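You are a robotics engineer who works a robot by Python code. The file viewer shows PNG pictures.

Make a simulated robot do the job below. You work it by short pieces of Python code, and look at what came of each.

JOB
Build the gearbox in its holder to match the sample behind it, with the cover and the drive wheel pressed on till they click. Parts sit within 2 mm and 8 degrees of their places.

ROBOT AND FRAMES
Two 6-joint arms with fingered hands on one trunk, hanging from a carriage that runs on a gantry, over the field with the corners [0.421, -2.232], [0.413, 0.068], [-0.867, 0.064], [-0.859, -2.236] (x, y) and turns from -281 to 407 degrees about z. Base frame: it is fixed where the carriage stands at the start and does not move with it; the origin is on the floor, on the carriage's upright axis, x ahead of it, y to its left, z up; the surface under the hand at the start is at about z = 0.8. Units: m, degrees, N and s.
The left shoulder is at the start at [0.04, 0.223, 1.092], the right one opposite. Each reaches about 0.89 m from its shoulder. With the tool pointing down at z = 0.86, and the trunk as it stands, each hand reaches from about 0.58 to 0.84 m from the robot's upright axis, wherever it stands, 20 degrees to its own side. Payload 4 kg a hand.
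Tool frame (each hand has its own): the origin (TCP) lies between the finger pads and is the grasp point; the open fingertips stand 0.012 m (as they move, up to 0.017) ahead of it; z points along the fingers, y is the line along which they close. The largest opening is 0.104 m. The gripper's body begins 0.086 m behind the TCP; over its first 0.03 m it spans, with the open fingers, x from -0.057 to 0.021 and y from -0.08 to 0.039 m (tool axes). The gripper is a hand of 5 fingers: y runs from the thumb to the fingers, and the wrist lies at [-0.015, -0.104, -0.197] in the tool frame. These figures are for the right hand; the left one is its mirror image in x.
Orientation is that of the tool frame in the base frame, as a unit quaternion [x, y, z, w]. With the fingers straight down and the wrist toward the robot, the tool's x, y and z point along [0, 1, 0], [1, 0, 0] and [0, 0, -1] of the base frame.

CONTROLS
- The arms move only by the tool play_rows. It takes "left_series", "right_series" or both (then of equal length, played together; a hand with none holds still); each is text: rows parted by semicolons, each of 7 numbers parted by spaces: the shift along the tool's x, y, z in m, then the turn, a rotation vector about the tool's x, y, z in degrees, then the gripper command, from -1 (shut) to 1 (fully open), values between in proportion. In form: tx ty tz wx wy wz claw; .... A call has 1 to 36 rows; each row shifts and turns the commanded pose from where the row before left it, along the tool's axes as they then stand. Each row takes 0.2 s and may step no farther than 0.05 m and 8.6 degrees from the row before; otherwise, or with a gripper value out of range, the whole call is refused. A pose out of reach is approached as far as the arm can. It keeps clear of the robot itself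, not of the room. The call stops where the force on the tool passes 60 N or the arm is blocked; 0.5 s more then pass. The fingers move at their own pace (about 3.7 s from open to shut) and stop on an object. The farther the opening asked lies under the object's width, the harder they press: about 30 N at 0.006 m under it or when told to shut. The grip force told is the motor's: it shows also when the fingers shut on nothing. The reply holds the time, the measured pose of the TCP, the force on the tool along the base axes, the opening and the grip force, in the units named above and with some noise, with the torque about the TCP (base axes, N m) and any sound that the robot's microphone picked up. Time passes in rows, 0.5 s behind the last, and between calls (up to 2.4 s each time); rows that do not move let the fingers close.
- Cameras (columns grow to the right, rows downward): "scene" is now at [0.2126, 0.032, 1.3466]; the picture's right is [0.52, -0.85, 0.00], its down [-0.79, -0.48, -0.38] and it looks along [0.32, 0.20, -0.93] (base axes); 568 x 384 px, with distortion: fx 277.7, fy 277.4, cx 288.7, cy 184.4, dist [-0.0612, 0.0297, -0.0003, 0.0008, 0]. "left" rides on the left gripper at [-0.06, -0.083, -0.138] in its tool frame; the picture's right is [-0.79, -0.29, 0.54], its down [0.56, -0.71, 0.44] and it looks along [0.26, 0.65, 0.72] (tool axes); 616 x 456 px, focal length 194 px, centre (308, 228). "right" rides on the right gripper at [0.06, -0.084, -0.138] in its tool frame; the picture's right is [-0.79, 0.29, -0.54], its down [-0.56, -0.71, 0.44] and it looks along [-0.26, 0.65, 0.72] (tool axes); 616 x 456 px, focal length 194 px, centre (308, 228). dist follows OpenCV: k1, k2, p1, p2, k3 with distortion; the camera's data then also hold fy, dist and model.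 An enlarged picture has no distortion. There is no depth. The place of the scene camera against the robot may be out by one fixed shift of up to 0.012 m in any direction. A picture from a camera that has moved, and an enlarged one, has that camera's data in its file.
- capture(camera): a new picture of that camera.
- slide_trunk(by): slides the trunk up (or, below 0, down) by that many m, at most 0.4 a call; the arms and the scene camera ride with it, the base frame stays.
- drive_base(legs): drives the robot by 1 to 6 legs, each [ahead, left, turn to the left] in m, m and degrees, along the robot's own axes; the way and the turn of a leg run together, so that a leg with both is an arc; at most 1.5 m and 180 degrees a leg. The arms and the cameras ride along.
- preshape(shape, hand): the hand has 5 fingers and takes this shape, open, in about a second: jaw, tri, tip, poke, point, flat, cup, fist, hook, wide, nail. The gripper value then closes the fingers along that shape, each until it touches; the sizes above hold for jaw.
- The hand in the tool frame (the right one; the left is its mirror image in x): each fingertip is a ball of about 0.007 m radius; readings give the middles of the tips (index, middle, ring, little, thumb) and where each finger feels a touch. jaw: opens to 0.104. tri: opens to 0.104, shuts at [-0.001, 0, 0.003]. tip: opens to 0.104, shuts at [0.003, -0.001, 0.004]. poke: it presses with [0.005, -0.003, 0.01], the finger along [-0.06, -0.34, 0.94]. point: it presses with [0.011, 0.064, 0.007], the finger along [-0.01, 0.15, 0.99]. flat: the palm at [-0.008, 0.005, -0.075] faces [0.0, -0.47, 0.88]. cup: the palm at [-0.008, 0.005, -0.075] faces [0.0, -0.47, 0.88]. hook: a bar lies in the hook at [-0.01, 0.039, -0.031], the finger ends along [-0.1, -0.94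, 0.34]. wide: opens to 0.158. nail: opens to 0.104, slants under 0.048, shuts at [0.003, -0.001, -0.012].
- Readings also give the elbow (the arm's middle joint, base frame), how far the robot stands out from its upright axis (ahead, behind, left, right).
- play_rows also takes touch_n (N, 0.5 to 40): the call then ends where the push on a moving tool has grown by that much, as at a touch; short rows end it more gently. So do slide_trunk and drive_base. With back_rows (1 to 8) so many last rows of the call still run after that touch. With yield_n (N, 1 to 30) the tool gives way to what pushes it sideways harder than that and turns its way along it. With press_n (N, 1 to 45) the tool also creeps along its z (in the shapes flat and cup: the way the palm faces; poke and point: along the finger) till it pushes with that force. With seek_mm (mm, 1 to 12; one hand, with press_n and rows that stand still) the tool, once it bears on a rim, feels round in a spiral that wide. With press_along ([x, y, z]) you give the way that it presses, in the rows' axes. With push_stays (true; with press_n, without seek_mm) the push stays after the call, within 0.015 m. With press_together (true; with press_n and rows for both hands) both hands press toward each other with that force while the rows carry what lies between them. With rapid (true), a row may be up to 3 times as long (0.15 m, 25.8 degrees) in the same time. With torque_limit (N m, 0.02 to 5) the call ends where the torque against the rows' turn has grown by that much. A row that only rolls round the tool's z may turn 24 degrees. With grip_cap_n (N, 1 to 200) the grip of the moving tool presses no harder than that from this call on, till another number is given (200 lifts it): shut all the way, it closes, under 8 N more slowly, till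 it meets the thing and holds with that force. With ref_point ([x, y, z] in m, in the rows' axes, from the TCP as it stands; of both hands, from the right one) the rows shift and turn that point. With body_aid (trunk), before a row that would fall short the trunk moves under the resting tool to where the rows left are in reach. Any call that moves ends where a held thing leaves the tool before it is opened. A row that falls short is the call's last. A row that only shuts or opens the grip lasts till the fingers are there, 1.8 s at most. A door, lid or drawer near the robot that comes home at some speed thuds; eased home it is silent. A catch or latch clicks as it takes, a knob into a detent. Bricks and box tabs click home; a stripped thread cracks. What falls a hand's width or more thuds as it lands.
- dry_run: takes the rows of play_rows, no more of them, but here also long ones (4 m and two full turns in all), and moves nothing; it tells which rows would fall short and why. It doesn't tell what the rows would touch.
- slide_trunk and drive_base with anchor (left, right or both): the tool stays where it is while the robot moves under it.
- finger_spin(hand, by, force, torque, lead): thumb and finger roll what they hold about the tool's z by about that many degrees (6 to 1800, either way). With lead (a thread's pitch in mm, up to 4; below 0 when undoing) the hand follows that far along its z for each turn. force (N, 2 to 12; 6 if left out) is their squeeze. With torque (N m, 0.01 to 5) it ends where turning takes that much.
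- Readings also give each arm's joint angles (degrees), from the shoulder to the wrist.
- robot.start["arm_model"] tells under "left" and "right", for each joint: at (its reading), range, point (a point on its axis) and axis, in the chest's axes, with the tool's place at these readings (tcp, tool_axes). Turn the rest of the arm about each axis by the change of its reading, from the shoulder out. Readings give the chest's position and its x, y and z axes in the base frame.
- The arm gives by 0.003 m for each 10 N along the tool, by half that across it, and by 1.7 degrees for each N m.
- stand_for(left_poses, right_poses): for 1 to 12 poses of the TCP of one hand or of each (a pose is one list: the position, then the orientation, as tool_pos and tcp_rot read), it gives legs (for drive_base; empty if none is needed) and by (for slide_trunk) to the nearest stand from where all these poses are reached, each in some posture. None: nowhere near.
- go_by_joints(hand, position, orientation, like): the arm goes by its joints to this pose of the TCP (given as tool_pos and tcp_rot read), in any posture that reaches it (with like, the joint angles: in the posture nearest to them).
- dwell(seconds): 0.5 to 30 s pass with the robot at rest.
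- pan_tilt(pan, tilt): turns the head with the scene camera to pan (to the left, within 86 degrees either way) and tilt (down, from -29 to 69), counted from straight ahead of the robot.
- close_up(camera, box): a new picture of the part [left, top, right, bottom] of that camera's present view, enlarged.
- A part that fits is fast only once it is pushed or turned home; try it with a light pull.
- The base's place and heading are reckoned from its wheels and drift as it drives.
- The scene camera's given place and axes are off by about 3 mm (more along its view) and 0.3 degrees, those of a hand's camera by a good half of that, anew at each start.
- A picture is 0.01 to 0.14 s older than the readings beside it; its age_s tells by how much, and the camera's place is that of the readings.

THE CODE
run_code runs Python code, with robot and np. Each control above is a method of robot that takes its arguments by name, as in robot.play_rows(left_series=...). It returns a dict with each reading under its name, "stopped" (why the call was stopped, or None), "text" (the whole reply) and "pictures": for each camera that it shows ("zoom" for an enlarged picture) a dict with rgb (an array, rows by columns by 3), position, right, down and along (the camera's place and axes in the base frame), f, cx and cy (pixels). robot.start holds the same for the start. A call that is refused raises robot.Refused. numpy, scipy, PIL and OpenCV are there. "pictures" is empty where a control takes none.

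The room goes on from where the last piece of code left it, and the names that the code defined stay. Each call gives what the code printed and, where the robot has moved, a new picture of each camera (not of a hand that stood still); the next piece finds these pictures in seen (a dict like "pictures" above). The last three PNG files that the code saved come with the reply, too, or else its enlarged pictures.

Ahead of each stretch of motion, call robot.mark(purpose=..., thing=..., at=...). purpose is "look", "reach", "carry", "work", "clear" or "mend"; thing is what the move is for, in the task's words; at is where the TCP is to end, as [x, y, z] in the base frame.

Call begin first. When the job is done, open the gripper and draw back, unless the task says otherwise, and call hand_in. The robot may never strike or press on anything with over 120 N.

Request:
begin()

```text
The code runs in /workdir/runs/start0.
time_s: 0.0
left_tool_pos: [0.2452, 0.2902, 1.0926]
left_tcp_rot: [0.707, 0.707, 0.0, 0.0]
left_force: [-0.1, -0.2, 0.8]
left_torque: [-0.01, 0.01, -0.03]
left_gripper_width: 0.1037
left_gripper_force: 0.0
left_shape: jaw
left_fingertips: [[-0.0111, 0.0578, 0.0029], [0.0101, 0.0594, 0.004], [0.0307, 0.0589, 0.0004], [0.0545, 0.055, -0.0178], [0.0003, -0.0587, 0.0022]]
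left_joint angles: [49.4, 108.7, 0.0, 138.1, -68.2, 84.9, -135.0]
left_elbow: [-0.0246, 0.5505, 1.1871]
right_tool_pos: [0.6376, 0.0635, 1.1311]
right_tcp_rot: [0.707, 0.707, -0.001, 0.001]
right_force: [0.1, -0.1, -0.1]
right_torque: [-0.01, -0.01, 0.01]
right_gripper_width: 0.1035
right_gripper_force: 0.1
right_shape: jaw
right_fingertips: [[0.0108, 0.0574, 0.0027], [-0.0101, 0.0592, 0.0036], [-0.0309, 0.059, 0.0], [-0.0554, 0.0544, -0.0168], [-0.0004, -0.0588, 0.0018]]
right_joint angles: [86.2, -23.5, 0.0, 58.5, 163.9, 109.4, -167.3]
right_elbow: [0.356, -0.0868, 1.1025]
trunk travel left (down, up): [-0.265, 0.535]
robot x, y, heading: [-0.0007, -0.0009, 0.4]
stands out: [0.714, 0.102, 0.628, 0.296]
chest position: [0.0001, 0.0005, 1.0921]
chest axes: [[1.0, 0.0, 0.0], [0.0, 1.0, 0.0], [0.0, 0.0, 1.0]]
head pan, tilt: [31.3, 67.9]
at 0 s; pictures: scene, right, left
```

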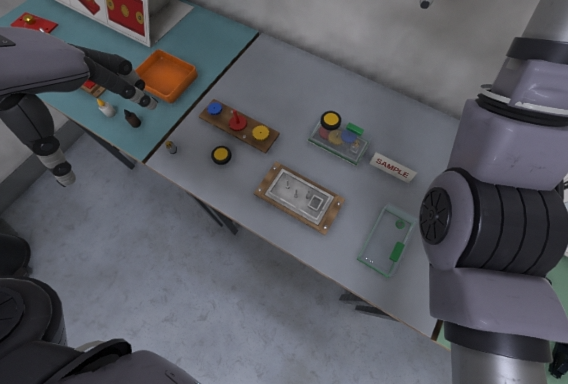

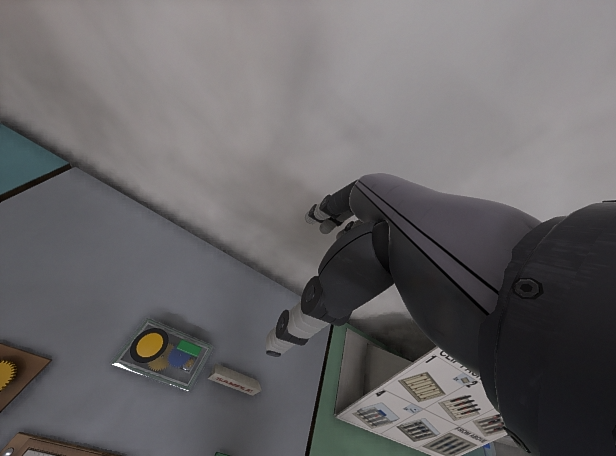

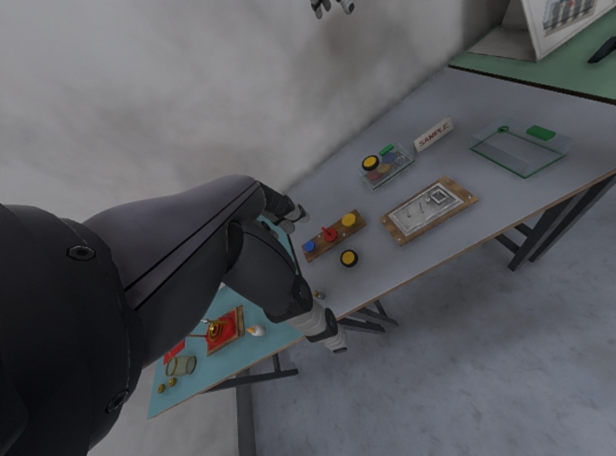

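```python
print(robot.start.keys())
import json
print(robot.start['arm_model'])
for k,v in robot.start['pictures'].items():
    print(k,{a:(b if a!='rgb' else b.shape) for a,b in v.items()})
z1=robot.close_up(camera='scene',box=[250,155,350,240])
z2=robot.close_up(camera='scene',box=[295,100,385,175])
z3=robot.close_up(camera='scene',box=[160,90,290,180])
for z in (z1,z2,z3):
    print({a:(b if a!='rgb' else b.shape) for a,b in z['pictures']['zoom'].items()})
print(z1['text'])
```

```text
dict_keys(['stopped', 'text', 'time_s', 'left_tool_pos', 'left_tcp_rot', 'left_force', 'left_torque', 'left_gripper_width', 'left_gripper_force', 'left_shape', 'left_fingertips', 'left_joint angles', 'left_elbow', 'right_tool_pos', 'right_tcp_rot', 'right_force', 'right_torque', 'right_gripper_width', 'right_gripper_force', 'right_shape', 'right_fingertips', 'right_joint angles', 'right_elbow', 'trunk travel left (down, up)', 'robot x, y, heading', 'stands out', 'chest position', 'chest axes', 'head pan, tilt', 'pictures', 'arm_model'])
{'left': {'at': [49.4, 108.73, 0.0, 138.05, -68.24, 84.85, -134.99], 'range': [[-66.0, 170.0], [-23.0, 147.0], [0.0, 0.0], [2.0, 144.0], [-164.0, 164.0], [-115.0, 115.0], [-172.0, 172.0]], 'point': [[0.04, 0.1523, 0.0], [0.04, 0.223, 0.0], [0.0148, 0.3208, 0.0216], [-0.0242, 0.5489, 0.0949], [0.0464, 0.4984, 0.151], [0.1405, 0.3063, 0.1984], [0.1736, 0.3063, 0.1544]], 'axis': [[0.0, -1.0, 0.0], [0.6508, 0.0, 0.7593], [0.0, 0.0, 0.0], [0.7191, 0.3211, -0.6163], [-0.6163, 0.7044, -0.3521], [0.5648, 0.707, 0.4256], [-0.6018, 0.0, 0.7986]], 'slides': [False, False, False, False, False, False, False], 'tcp': [0.245, 0.2913, 0.0011], 'tool_axes': [[0.0001, 1.0, 0.0], [1.0, -0.0001, 0.0], [0.0, 0.0, -1.0]]}, 'right': {'at': [86.17, -23.49, 0.0, 58.51, 163.86,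 109.39, -167.26], 'range': [[-66.0, 170.0], [-23.0, 147.0], [0.0, 0.0], [2.0, 144.0], [-164.0, 164.0], [-115.0, 115.0], [-172.0, 172.0]], 'point': [[0.04, -0.1524, 0.0], [0.04, -0.223, 0.0], [0.1344, -0.1818, -0.0063], [0.3569, -0.0858, 0.0091], [0.4323, -0.055, 0.0727], [0.5338, 0.0498, 0.2363], [0.5669, 0.0497, 0.1924]], 'axis': [[0.0, -1.0, 0.0], [-0.0668, 0.0, -0.9978], [0.0, 0.0, 0.0], [0.3977, -0.9171, -0.0266], [0.5349, 0.2082, 0.8188], [-0.1748, 0.9755, -0.1338], [0.6021, -0.0016, -0.7984]], 'slides': [False, False, False, False, False, False, False], 'tcp': [0.6383, 0.0645, 0.0391], 'tool_axes': [[0.0013, 1.0, -0.0011], [1.0, -0.0013, 0.0003], [0.0003, -0.0011, -1.0]]}}
scene {'position': array([0.2126, 0.032 , 1.3466]), 'right': array([ 0.5198, -0.8543,  0.    ]), 'down': array([-0.7916, -0.4816, -0.3761]), 'along': array([ 0.3213,  0.1955, -0.9266]), 'f': 277.7, 'cx': 288.7, 'cy': 184.4, 'fy': 277.4, 'dist': array([-0.0612,  0.0297, -0.0003,  0.0008,  0.    ]), 'model': 'radial', 'age_s': 0.102, 'rgb': (384, 568, 3)}
right {'position': array([0.5562, 0.1254, 1.2692]), 'right': array([ 0.2871, -0.7894,  0.5425]), 'down': array([-0.7066, -0.5569, -0.4365]), 'along': array([ 0.6467, -0.258 , -0.7177]), 'f': 193.8, 'cx': 308.0, 'cy': 228.0, 'age_s': 0.097, 'rgb': (456, 616, 3)}
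left {'position': array([0.1622, 0.2309, 1.2308]), 'right': array([-0.2898, -0.7888, -0.542 ]), 'down': array([-0.7059,  0.5586, -0.4355]), 'along': array([ 0.6464,  0.2563, -0.7186]), 'f': 193.8, 'cx': 308.0, 'cy': 228.0, 'age_s': 0.106, 'rgb': (456, 616, 3)}
{'position': array([0.2126, 0.032 , 1.3466]), 'right': array([ 0.5198, -0.8543,  0.    ]), 'down': array([-0.7916, -0.4816, -0.3761]), 'along': array([ 0.3213,  0.1955, -0.9266]), 'f': 1244.0, 'cx': 232.9, 'cy': 132.1, 'age_s': 0.102, 'rgb': (383, 568, 3)}
{'position': array([0.2126, 0.032 , 1.3466]), 'right': array([ 0.5198, -0.8543,  0.    ]), 'down': array([-0.7916, -0.4816, -0.3761]), 'along': array([ 0.3213,  0.1955, -0.9266]), 'f': 1399.8, 'cx': 22.6, 'cy': 430.4, 'age_s': 0.102, 'rgb': (383, 568, 3)}
{'position': array([0.2126, 0.032 , 1.3466]), 'right': array([ 0.5198, -0.8543,  0.    ]), 'down': array([-0.7916, -0.4816, -0.3761]), 'along': array([ 0.3213,  0.1955, -0.9266]), 'f': 1158.4, 'cx': 554.7, 'cy': 401.2, 'age_s': 0.102, 'rgb': (383, 568, 3)}
4.48 times; it has an f, cx and cy of its own
at 0 s; pictures: 002_zoom.png, 003_zoom.png, 004_zoom.png
```

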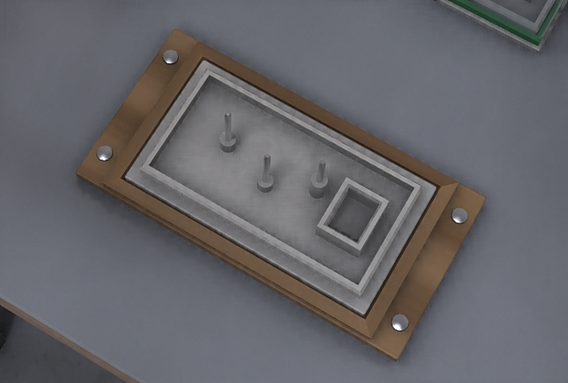

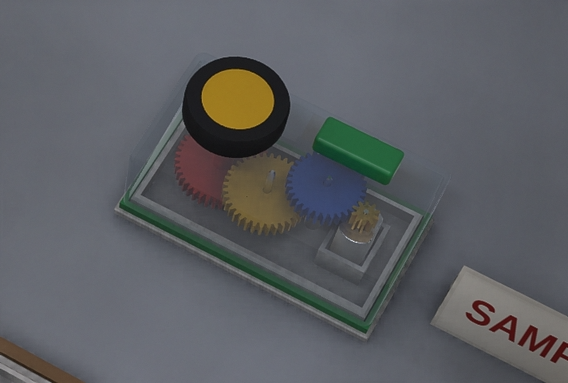

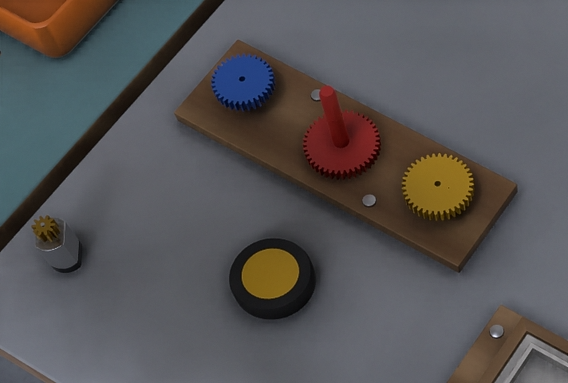

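```python
from PIL import Image
import cv2
Z={}
def zoom(cam,box,name=None,save=True,scale=2):
    z=robot.close_up(camera=cam,box=box)['pictures']['zoom']
    if name:
        Z[name]=z
        if save:
            im=Image.fromarray(z['rgb']); im=im.resize((im.width*scale,im.height*scale),Image.BICUBIC); im.save(name+'.png')
    return z
Z['z1']=z1['pictures']['zoom'];Z['z2']=z2['pictures']['zoom'];Z['z3']=z3['pictures']['zoom']
zoom('scene',[330,195,450,285],'cover_s')
zoom('scene',[150,130,196,162],'motor_s')
zoom('right',[100,305,220,400],'sample_r')
```

```text
at 0 s; pictures: cover_s.png, motor_s.png, sample_r.png
```

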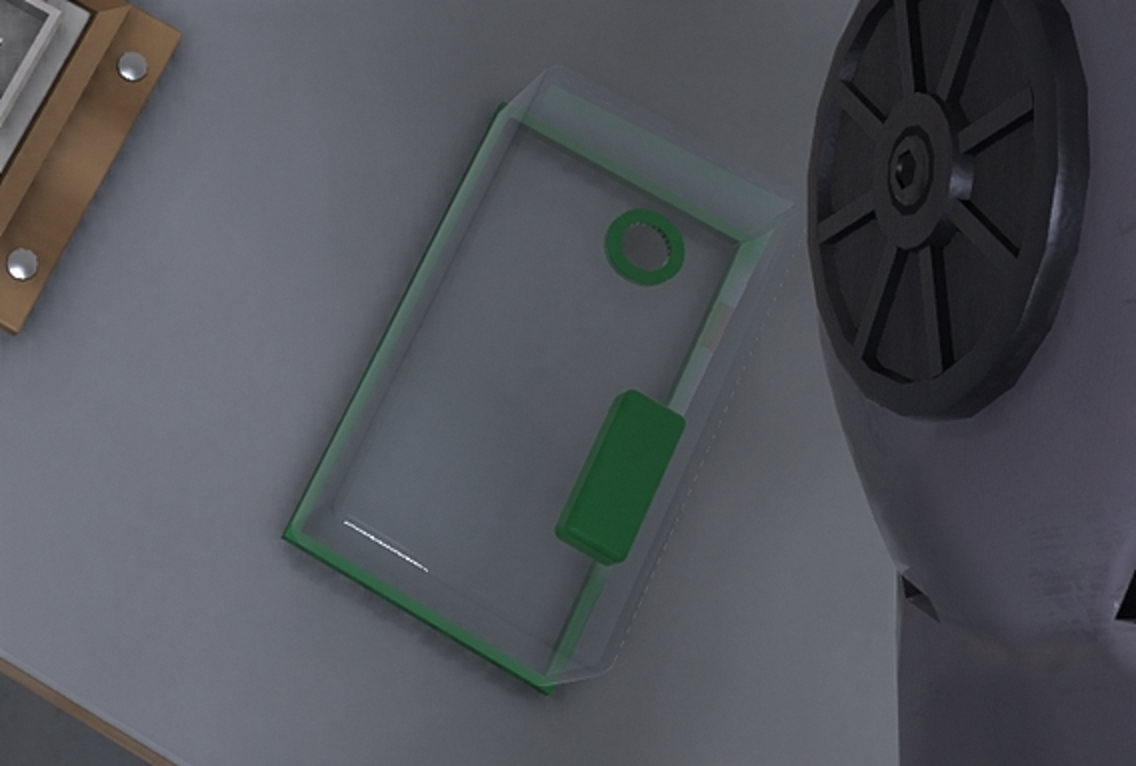

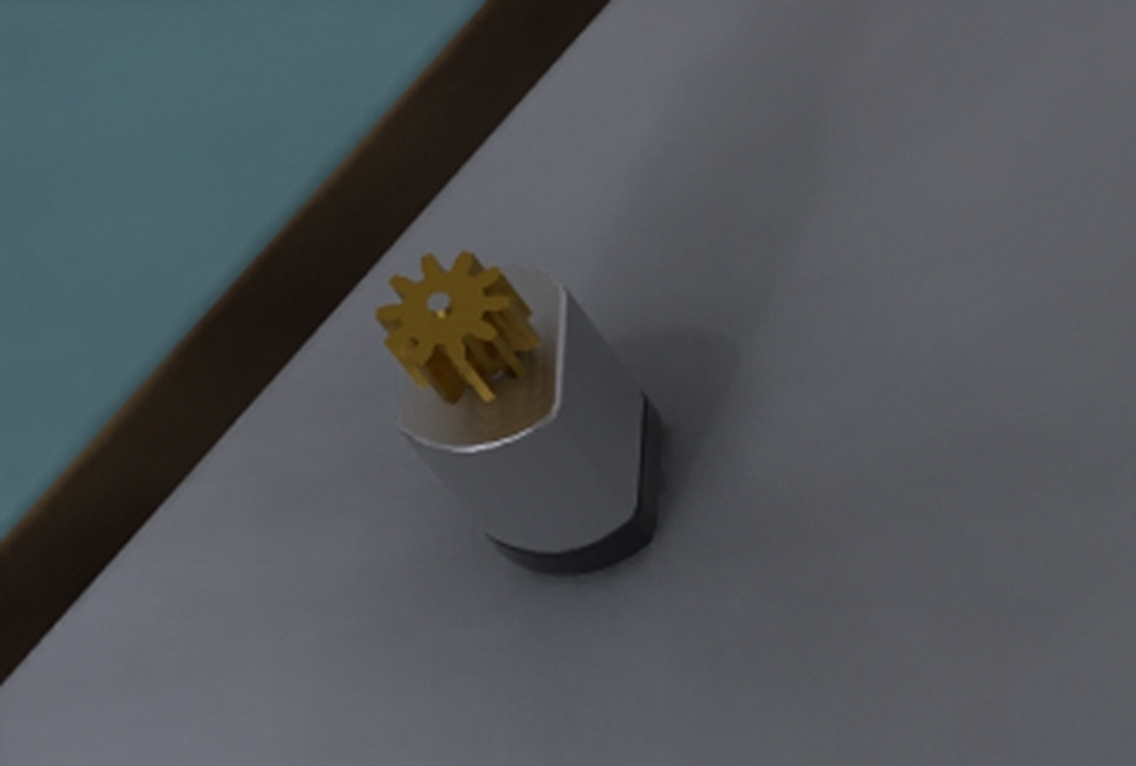

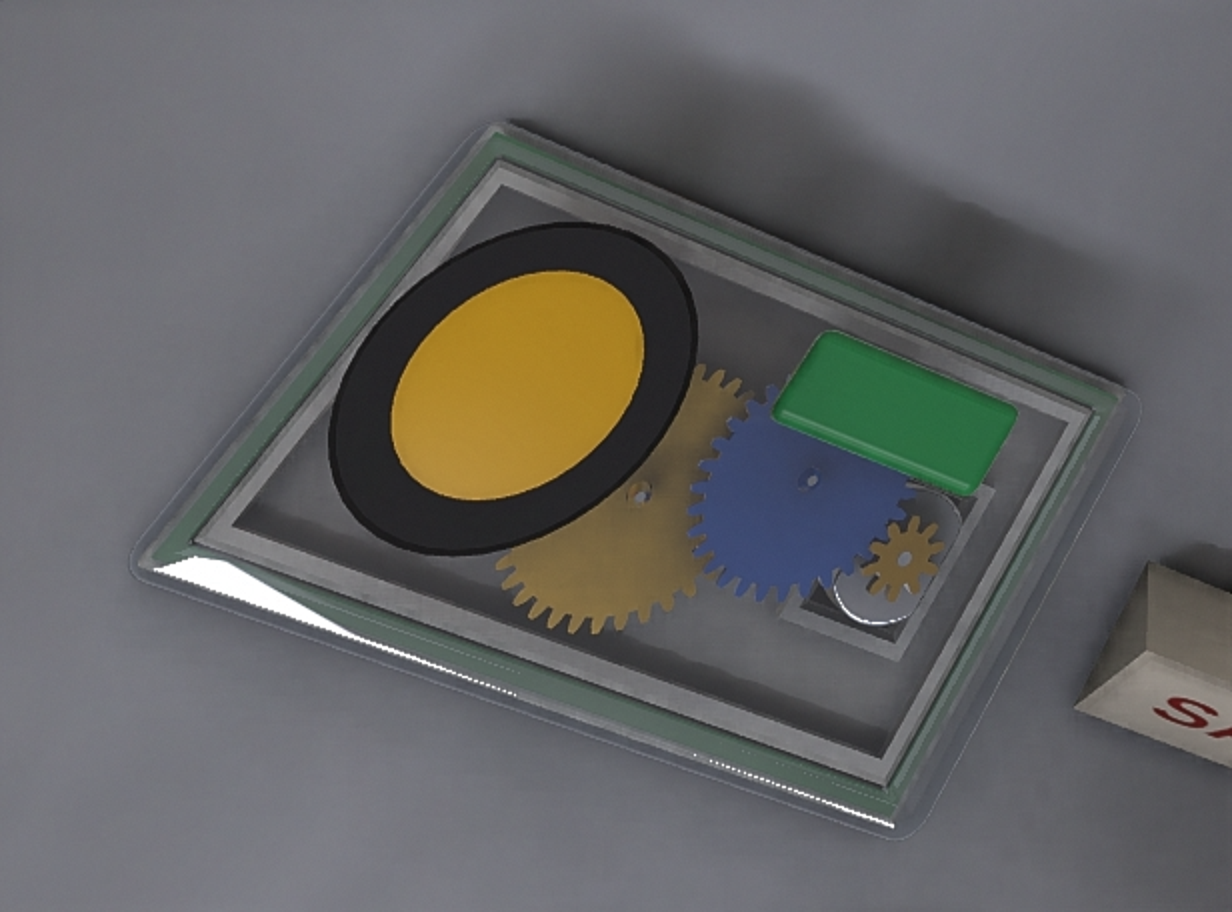

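```python
zoom('left',[350,135,425,195],'sample_l')
zoom('left',[295,200,375,275],'gears_l')
zoom('left',[380,170,485,250],'holder_l')
for k in ('sample_l','gears_l','holder_l'): print({a:(b if a!='rgb' else b.shape) for a,b in Z[k].items()})
```

```text
{'position': array([0.1622, 0.2309, 1.2308]), 'right': array([-0.2898, -0.7888, -0.542 ]), 'down': array([-0.7059,  0.5586, -0.4355]), 'along': array([ 0.6464,  0.2563, -0.7186]), 'f': 1472.9, 'cx': -296.2, 'cy': 706.8, 'age_s': 0.106, 'rgb': (456, 616, 3)}
{'position': array([0.1622, 0.2309, 1.2308]), 'right': array([-0.2898, -0.7888, -0.542 ]), 'down': array([-0.7059,  0.5586, -0.4355]), 'along': array([ 0.6464,  0.2563, -0.7186]), 'f': 1178.3, 'cx': 143.8, 'cy': 170.2, 'age_s': 0.106, 'rgb': (456, 616, 3)}
{'position': array([0.1622, 0.2309, 1.2308]), 'right': array([-0.2898, -0.7888, -0.542 ]), 'down': array([-0.7059,  0.5586, -0.4355]), 'along': array([ 0.6464,  0.2563, -0.7186]), 'f': 1104.7, 'cx': -401.6, 'cy': 330.6, 'age_s': 0.106, 'rgb': (456, 616, 3)}
at 0 s; pictures: sample_l.png, gears_l.png, holder_l.png
```

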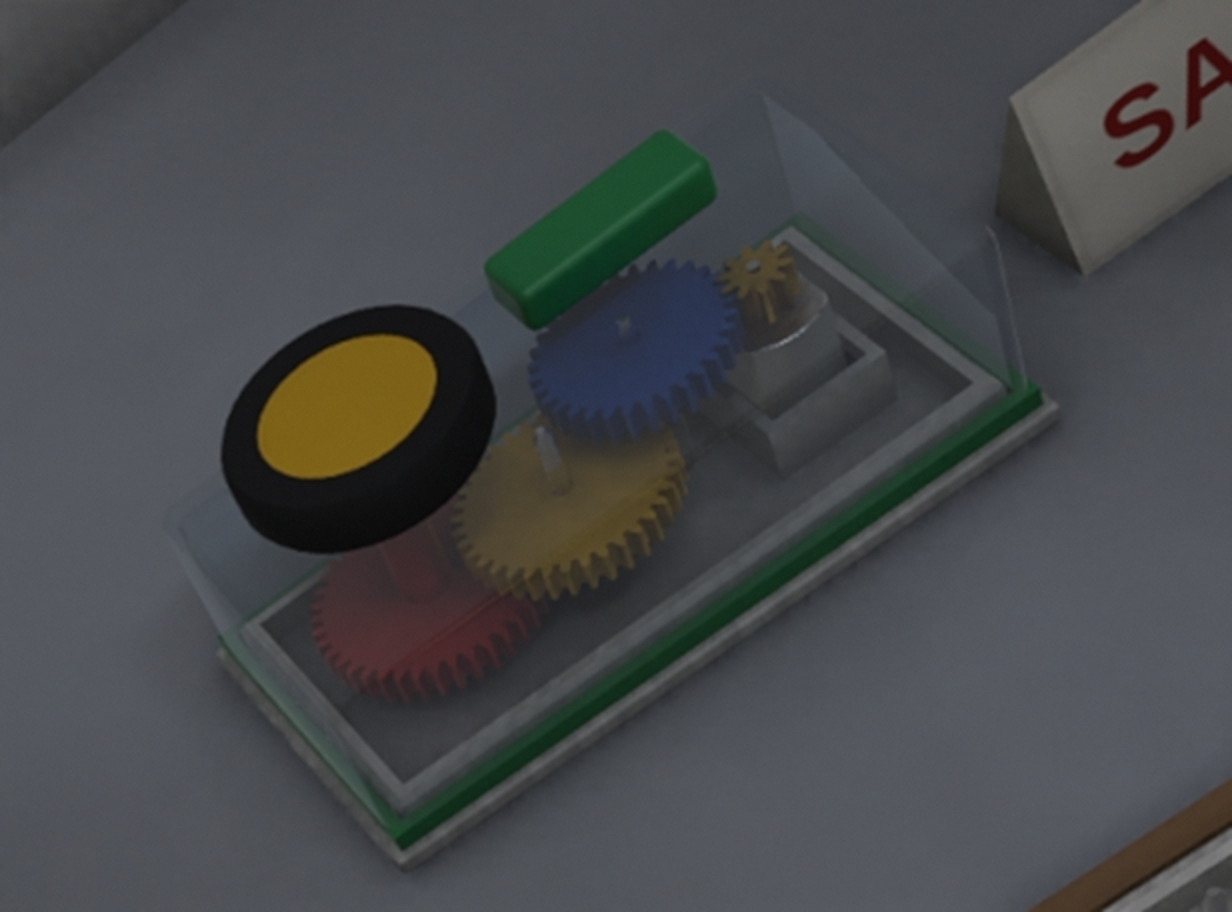

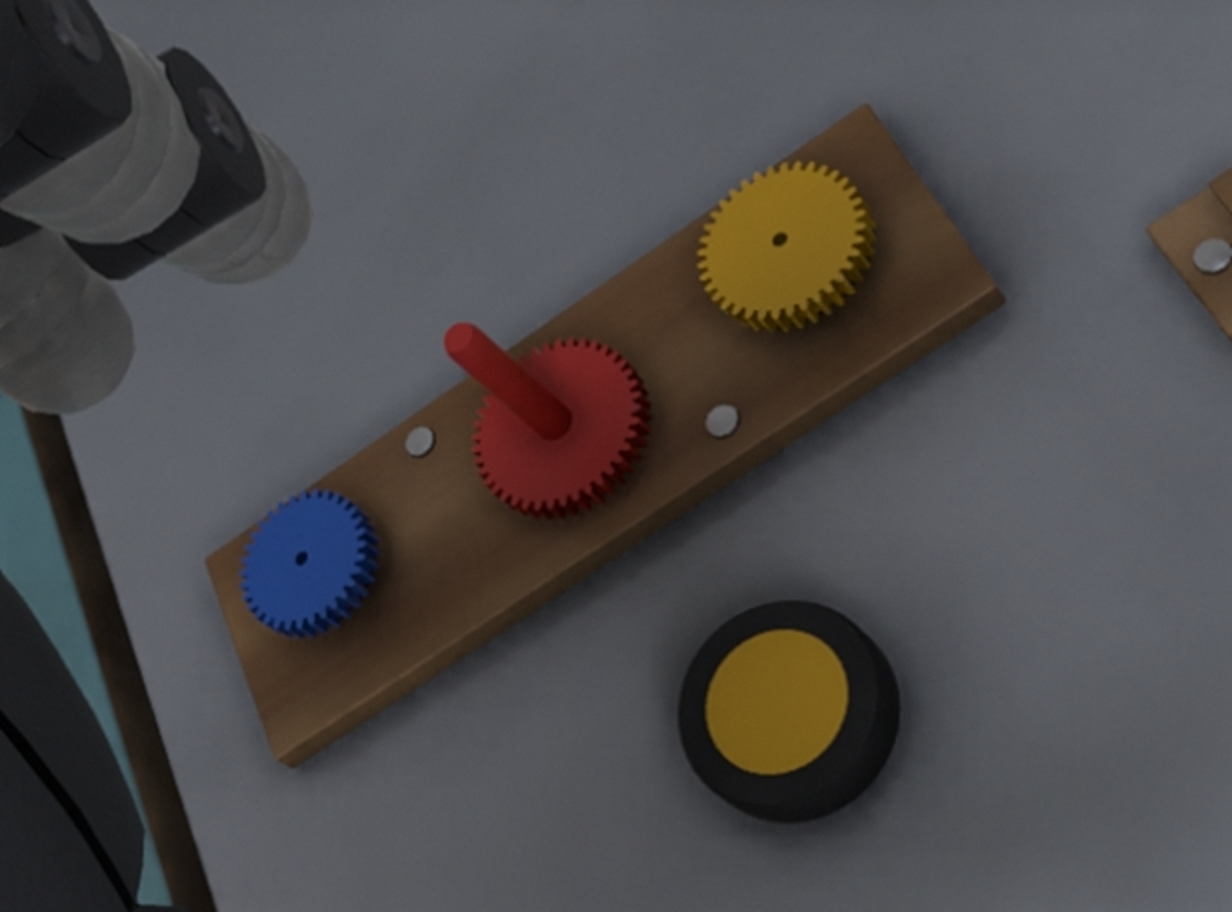

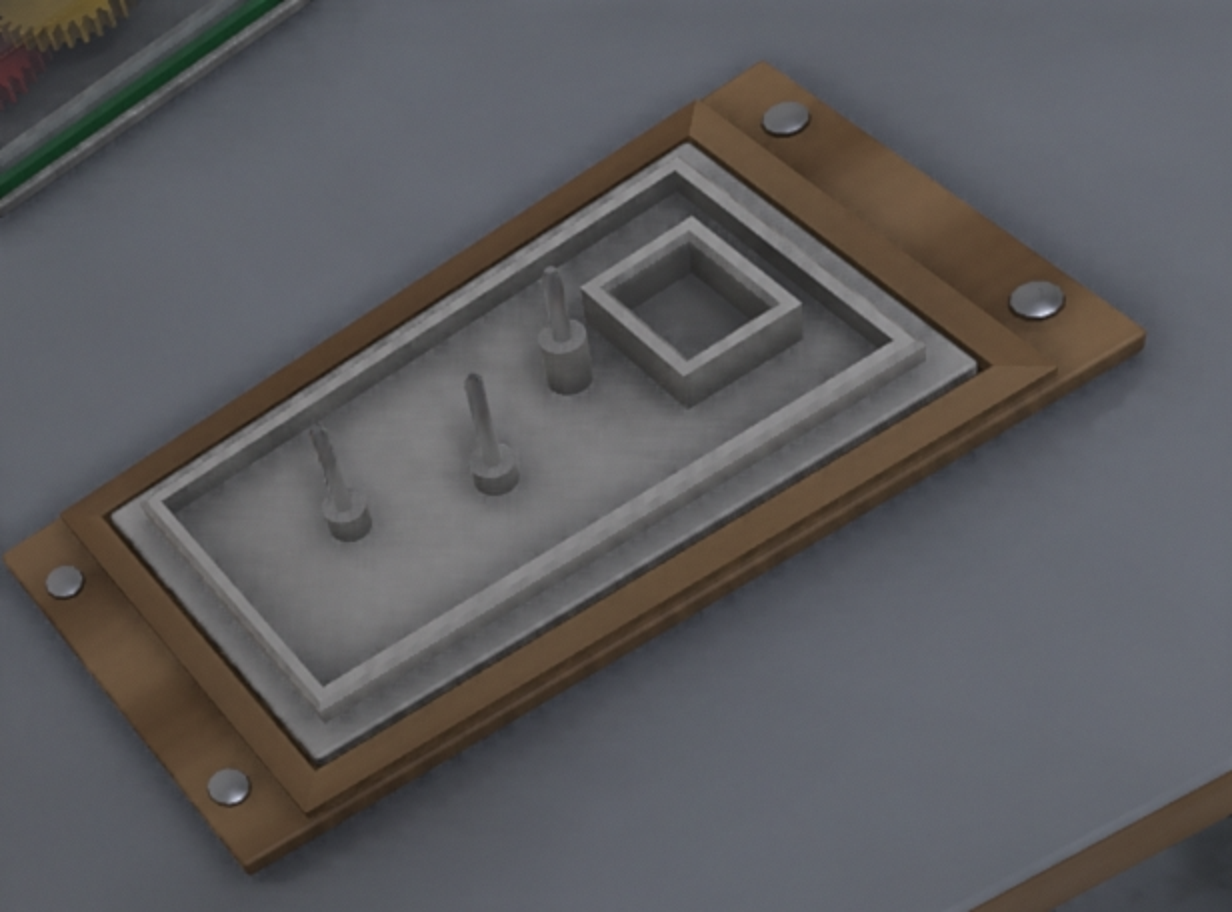

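```python
zoom('scene',[303,108,373,168],'sample_s')
zoom('scene',[262,165,342,228],'holder_s')
zoom('scene',[196,95,284,157],'gears_s')
```

```text
at 0 s; pictures: sample_s.png, holder_s.png, gears_s.png
```

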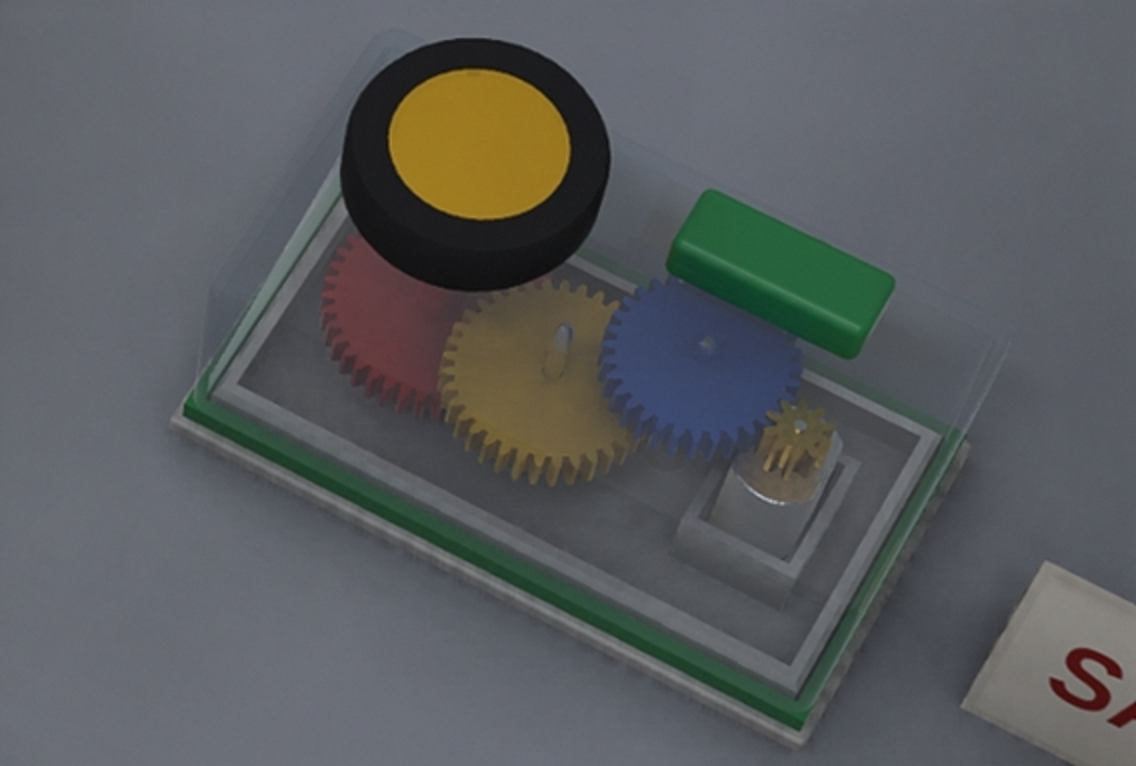

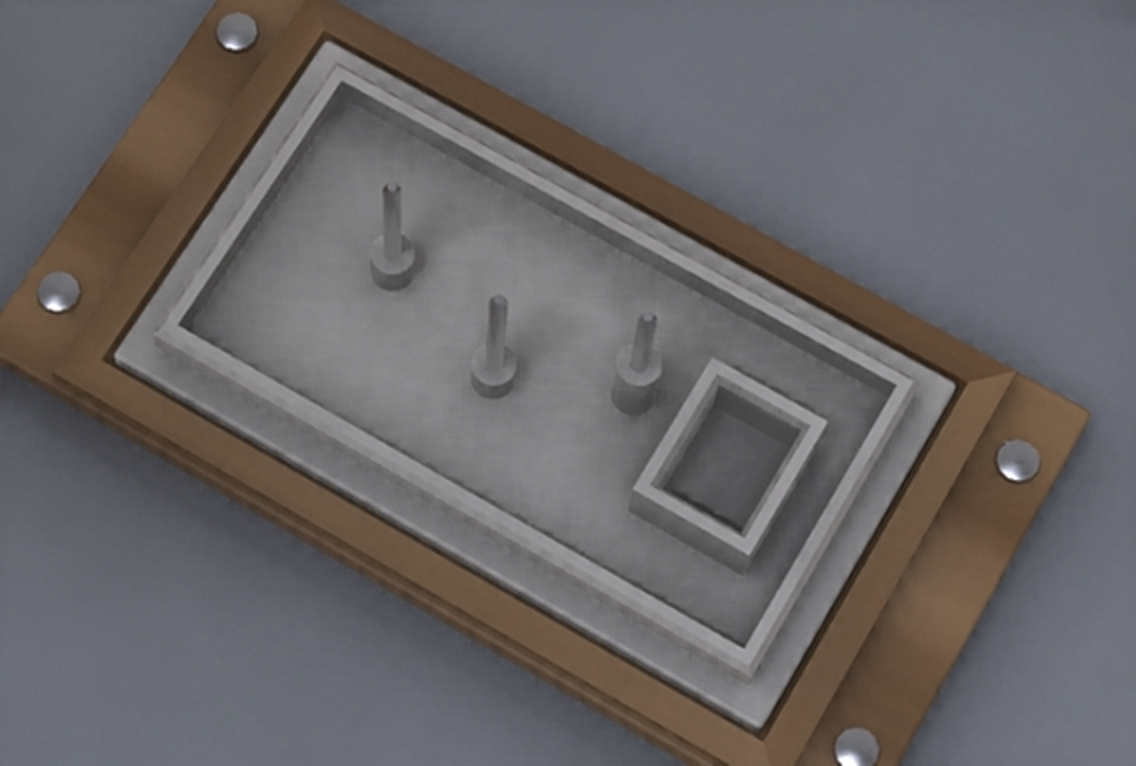

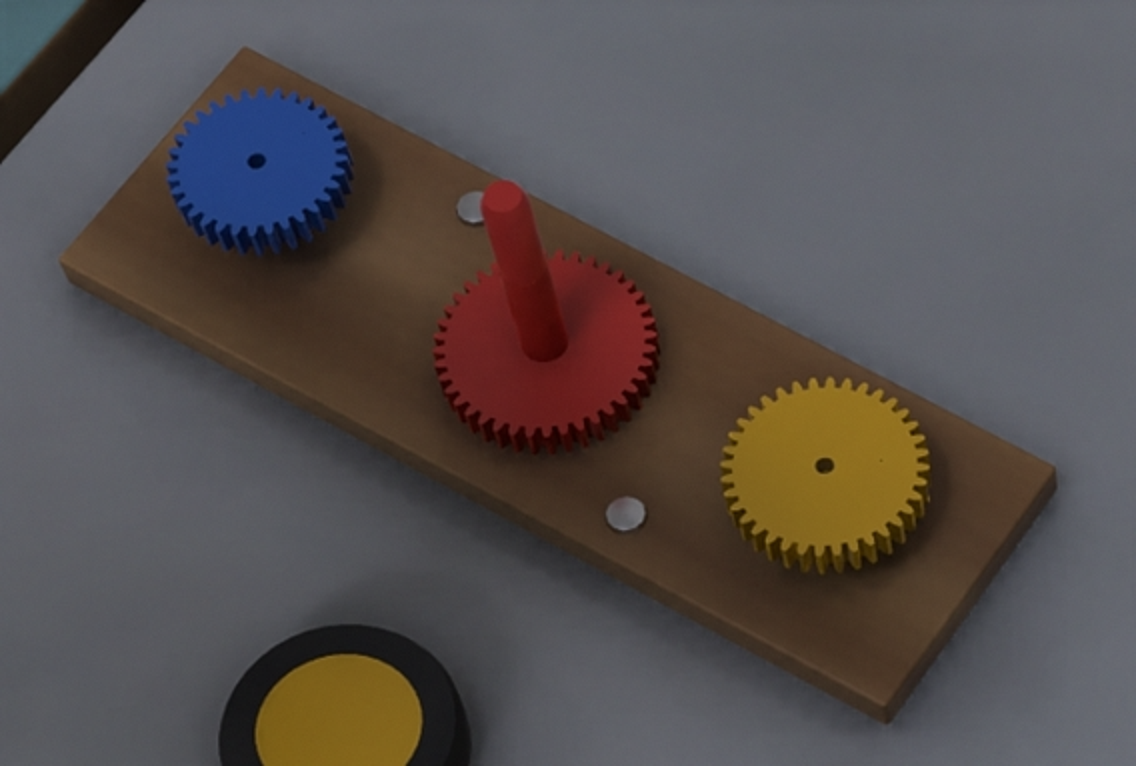

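```python
np.set_printoptions(precision=4,suppress=True,linewidth=160)
def ray(p,u,v,s=2):
    u=u/s;v=v/s
    d=p['along']+p['right']*(u-p['cx'])/p['f']+p['down']*(v-p['cy'])/p.get('fy',p['f'])
    return np.array(p['position'],float),d/np.linalg.norm(d)
def tri(obs):
    A=np.zeros((3,3));b=np.zeros(3);R=[]
    for n,u,v in obs:
        o,d=ray(Z[n],u,v);M=np.eye(3)-np.outer(d,d);A+=M;b+=M@o;R.append((o,d))
    x=np.linalg.solve(A,b)
    return x,[round(1000*np.linalg.norm(np.cross(x-o,d)),2) for o,d in R]
def onz(n,u,v,z):
    o,d=ray(Z[n],u,v);return o+d*(z-o[2])/d[2]
def proj(p,X,s=2):
    if isinstance(p,str): p=Z[p]
    d=np.array(X)-p['position'];w=d@p['along']
    return np.stack([s*(p['cx']+p['f']*(d@p['right'])/w),s*(p['cy']+p.get('fy',p['f'])*(d@p['down'])/w)],-1)
F={
'blue':[('gears_s',257,161),('gears_l',301,558)],
'yellow':[('gears_s',825,465),('gears_l',780,239)],
'redtop':[('gears_s',503,196),('gears_l',460,337)],
'rs1':[('gears_s',626,513),('gears_l',722,420)],
'rs2':[('gears_s',475,207),('gears_l',419,441)],
'rackc1':[('gears_s',886,708),('gears_l',996,286)],
'rackc2':[('gears_s',1055,467),('gears_l',866,103)],
'rackc3':[('gears_s',61,261),('gears_l',280,757)],
'wheel':[('gears_s',339,727),('gears_l',777,702)],
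'pin1':[('holder_s',392,187),('holder_l',319,430)],
'pin2':[('holder_s',499,299),('holder_l',474,377)],
'pin3':[('holder_s',648,317),('holder_l',550,270)],
'hs1':[('holder_s',237,32),('holder_l',64,581)],
'hs2':[('holder_s',59,292),('holder_l',228,787)],
'hs3':[('holder_s',1018,461),('holder_l',786,118)],
'hs4':[('holder_s',856,748),('holder_l',1037,300)],
'wi1':[('holder_s',343,81),('holder_l',161,502)],
'wi2':[('holder_s',178,325),('holder_l',323,686)],
'wi3':[('holder_s',745,647),('holder_l',895,340)],
'wi4':[('holder_s',896,386),('holder_l',677,173)],
'so1':[('holder_s',716,359),('holder_l',582,289)],
'so2':[('holder_s',634,487),('holder_l',686,375)],
'so3':[('holder_s',750,555),('holder_l',802,304)],
'so4':[('holder_s',827,422),('holder_l',692,217)],
'pl1':[('holder_s',329,41),('holder_l',110,517)],
'pl2':[('holder_s',114,357),('holder_l',317,759)],
'pl3':[('holder_s',759,728),('holder_l',977,368)],
'pl4':[('holder_s',955,383),('holder_l',688,142)],
'S_wheel':[('sample_s',480,144),('sample_l',347,407),('sample_r',518,385)],
'S_pin2':[('sample_s',565,328),('sample_l',541,430),('sample_r',645,495)],
'S_pin3':[('sample_s',707,342),('sample_l',623,321),('sample_r',812,480)],
'S_mot':[('sample_s',800,427),('sample_l',753,266),('sample_r',905,558)],
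'S_wi2':[('sample_s',237,384),('sample_l',404,785),('sample_r',232,526)],
'S_wi3':[('sample_s',790,667),('sample_l',971,381),('sample_r',881,757)],
}
for k,o in F.items(): print(k,*tri(o))
```

```text
blue [0.4709 0.3919 0.8218] [np.float64(2.35), np.float64(2.35)]
yellow [0.4727 0.2639 0.8178] [np.float64(2.3), np.float64(2.3)]
redtop [0.4718 0.328  0.8535] [np.float64(2.03), np.float64(2.03)]
rs1 [0.4513 0.296  0.8039] [np.float64(2.33), np.float64(2.33)]
rs2 [0.4922 0.3601 0.8056] [np.float64(2.37), np.float64(2.37)]
rackc1 [0.4434 0.2328 0.8011] [np.float64(2.5), np.float64(2.5)]
rackc2 [0.5025 0.2331 0.8024] [np.float64(2.29), np.float64(2.29)]
rackc3 [0.4401 0.4208 0.8055] [np.float64(2.08), np.float64(2.08)]
wheel [0.3864 0.314  0.8052] [np.float64(2.29), np.float64(2.29)]
pin1 [0.3965 0.1465 0.8395] [np.float64(2.06), np.float64(2.06)]
pin2 [0.3887 0.1214 0.8394] [np.float64(1.94), np.float64(1.94)]
pin3 [0.3986 0.0993 0.8396] [np.float64(2.16), np.float64(2.16)]
hs1 [0.4223 0.1952 0.8001] [np.float64(2.44), np.float64(2.44)]
hs2 [0.3643 0.1952 0.7984] [np.float64(2.36), np.float64(2.36)]
hs3 [0.4231 0.0373 0.7999] [np.float64(2.16), np.float64(2.16)]
hs4 [0.3648 0.037  0.799 ] [np.float64(1.9), np.float64(1.9)]
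wi1 [0.4205 0.1714 0.8089] [np.float64(2.3), np.float64(2.3)]
wi2 [0.3668 0.1712 0.8094] [np.float64(2.32), np.float64(2.32)]
wi3 [0.3674 0.0606 0.8089] [np.float64(1.89), np.float64(1.89)]
wi4 [0.4205 0.061  0.809 ] [np.float64(1.92), np.float64(1.92)]
so1 [0.4077 0.0892 0.8127] [np.float64(2.1), np.float64(2.1)]
so2 [0.3801 0.0894 0.8144] [np.float64(1.88), np.float64(1.88)]
so3 [0.3802 0.0674 0.8138] [np.float64(2.04), np.float64(2.04)]
so4 [0.407  0.0677 0.8146] [np.float64(2.16), np.float64(2.16)]
pl1 [0.4292 0.1799 0.8007] [np.float64(2.4), np.float64(2.4)]
pl2 [0.3584 0.1795 0.8013] [np.float64(2.4), np.float64(2.4)]
pl3 [0.3592 0.0524 0.7999] [np.float64(1.9), np.float64(1.9)]
pl4 [0.4286 0.053  0.8032] [np.float64(2.02), np.float64(2.02)]
S_wheel [0.5528 0.1379 0.8641] [np.float64(3.23), np.float64(1.97), np.float64(1.86)]
S_pin2 [0.5455 0.1129 0.8393] [np.float64(2.99), np.float64(2.29), np.float64(1.36)]
S_pin3 [0.5551 0.0913 0.8394] [np.float64(3.08), np.float64(2.25), np.float64(1.57)]
S_mot [0.5502 0.0708 0.8366] [np.float64(3.06), np.float64(2.27), np.float64(1.59)]
S_wi2 [0.5234 0.1622 0.8103] [np.float64(3.26), np.float64(2.13), np.float64(1.73)]
S_wi3 [0.5242 0.0534 0.8101] [np.float64(3.35), np.float64(2.52), np.float64(1.74)]
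at 0 s; pictures: none, as the robot has not moved
```

```python
zoom('right',[0,330,168,456],'low_r')
zoom('left',[462,105,582,195],'cover_l')
zoom('left',[295,278,343,314],'motor_l')
```

```text
at 0 s; pictures: low_r.png, cover_l.png, motor_l.png
```

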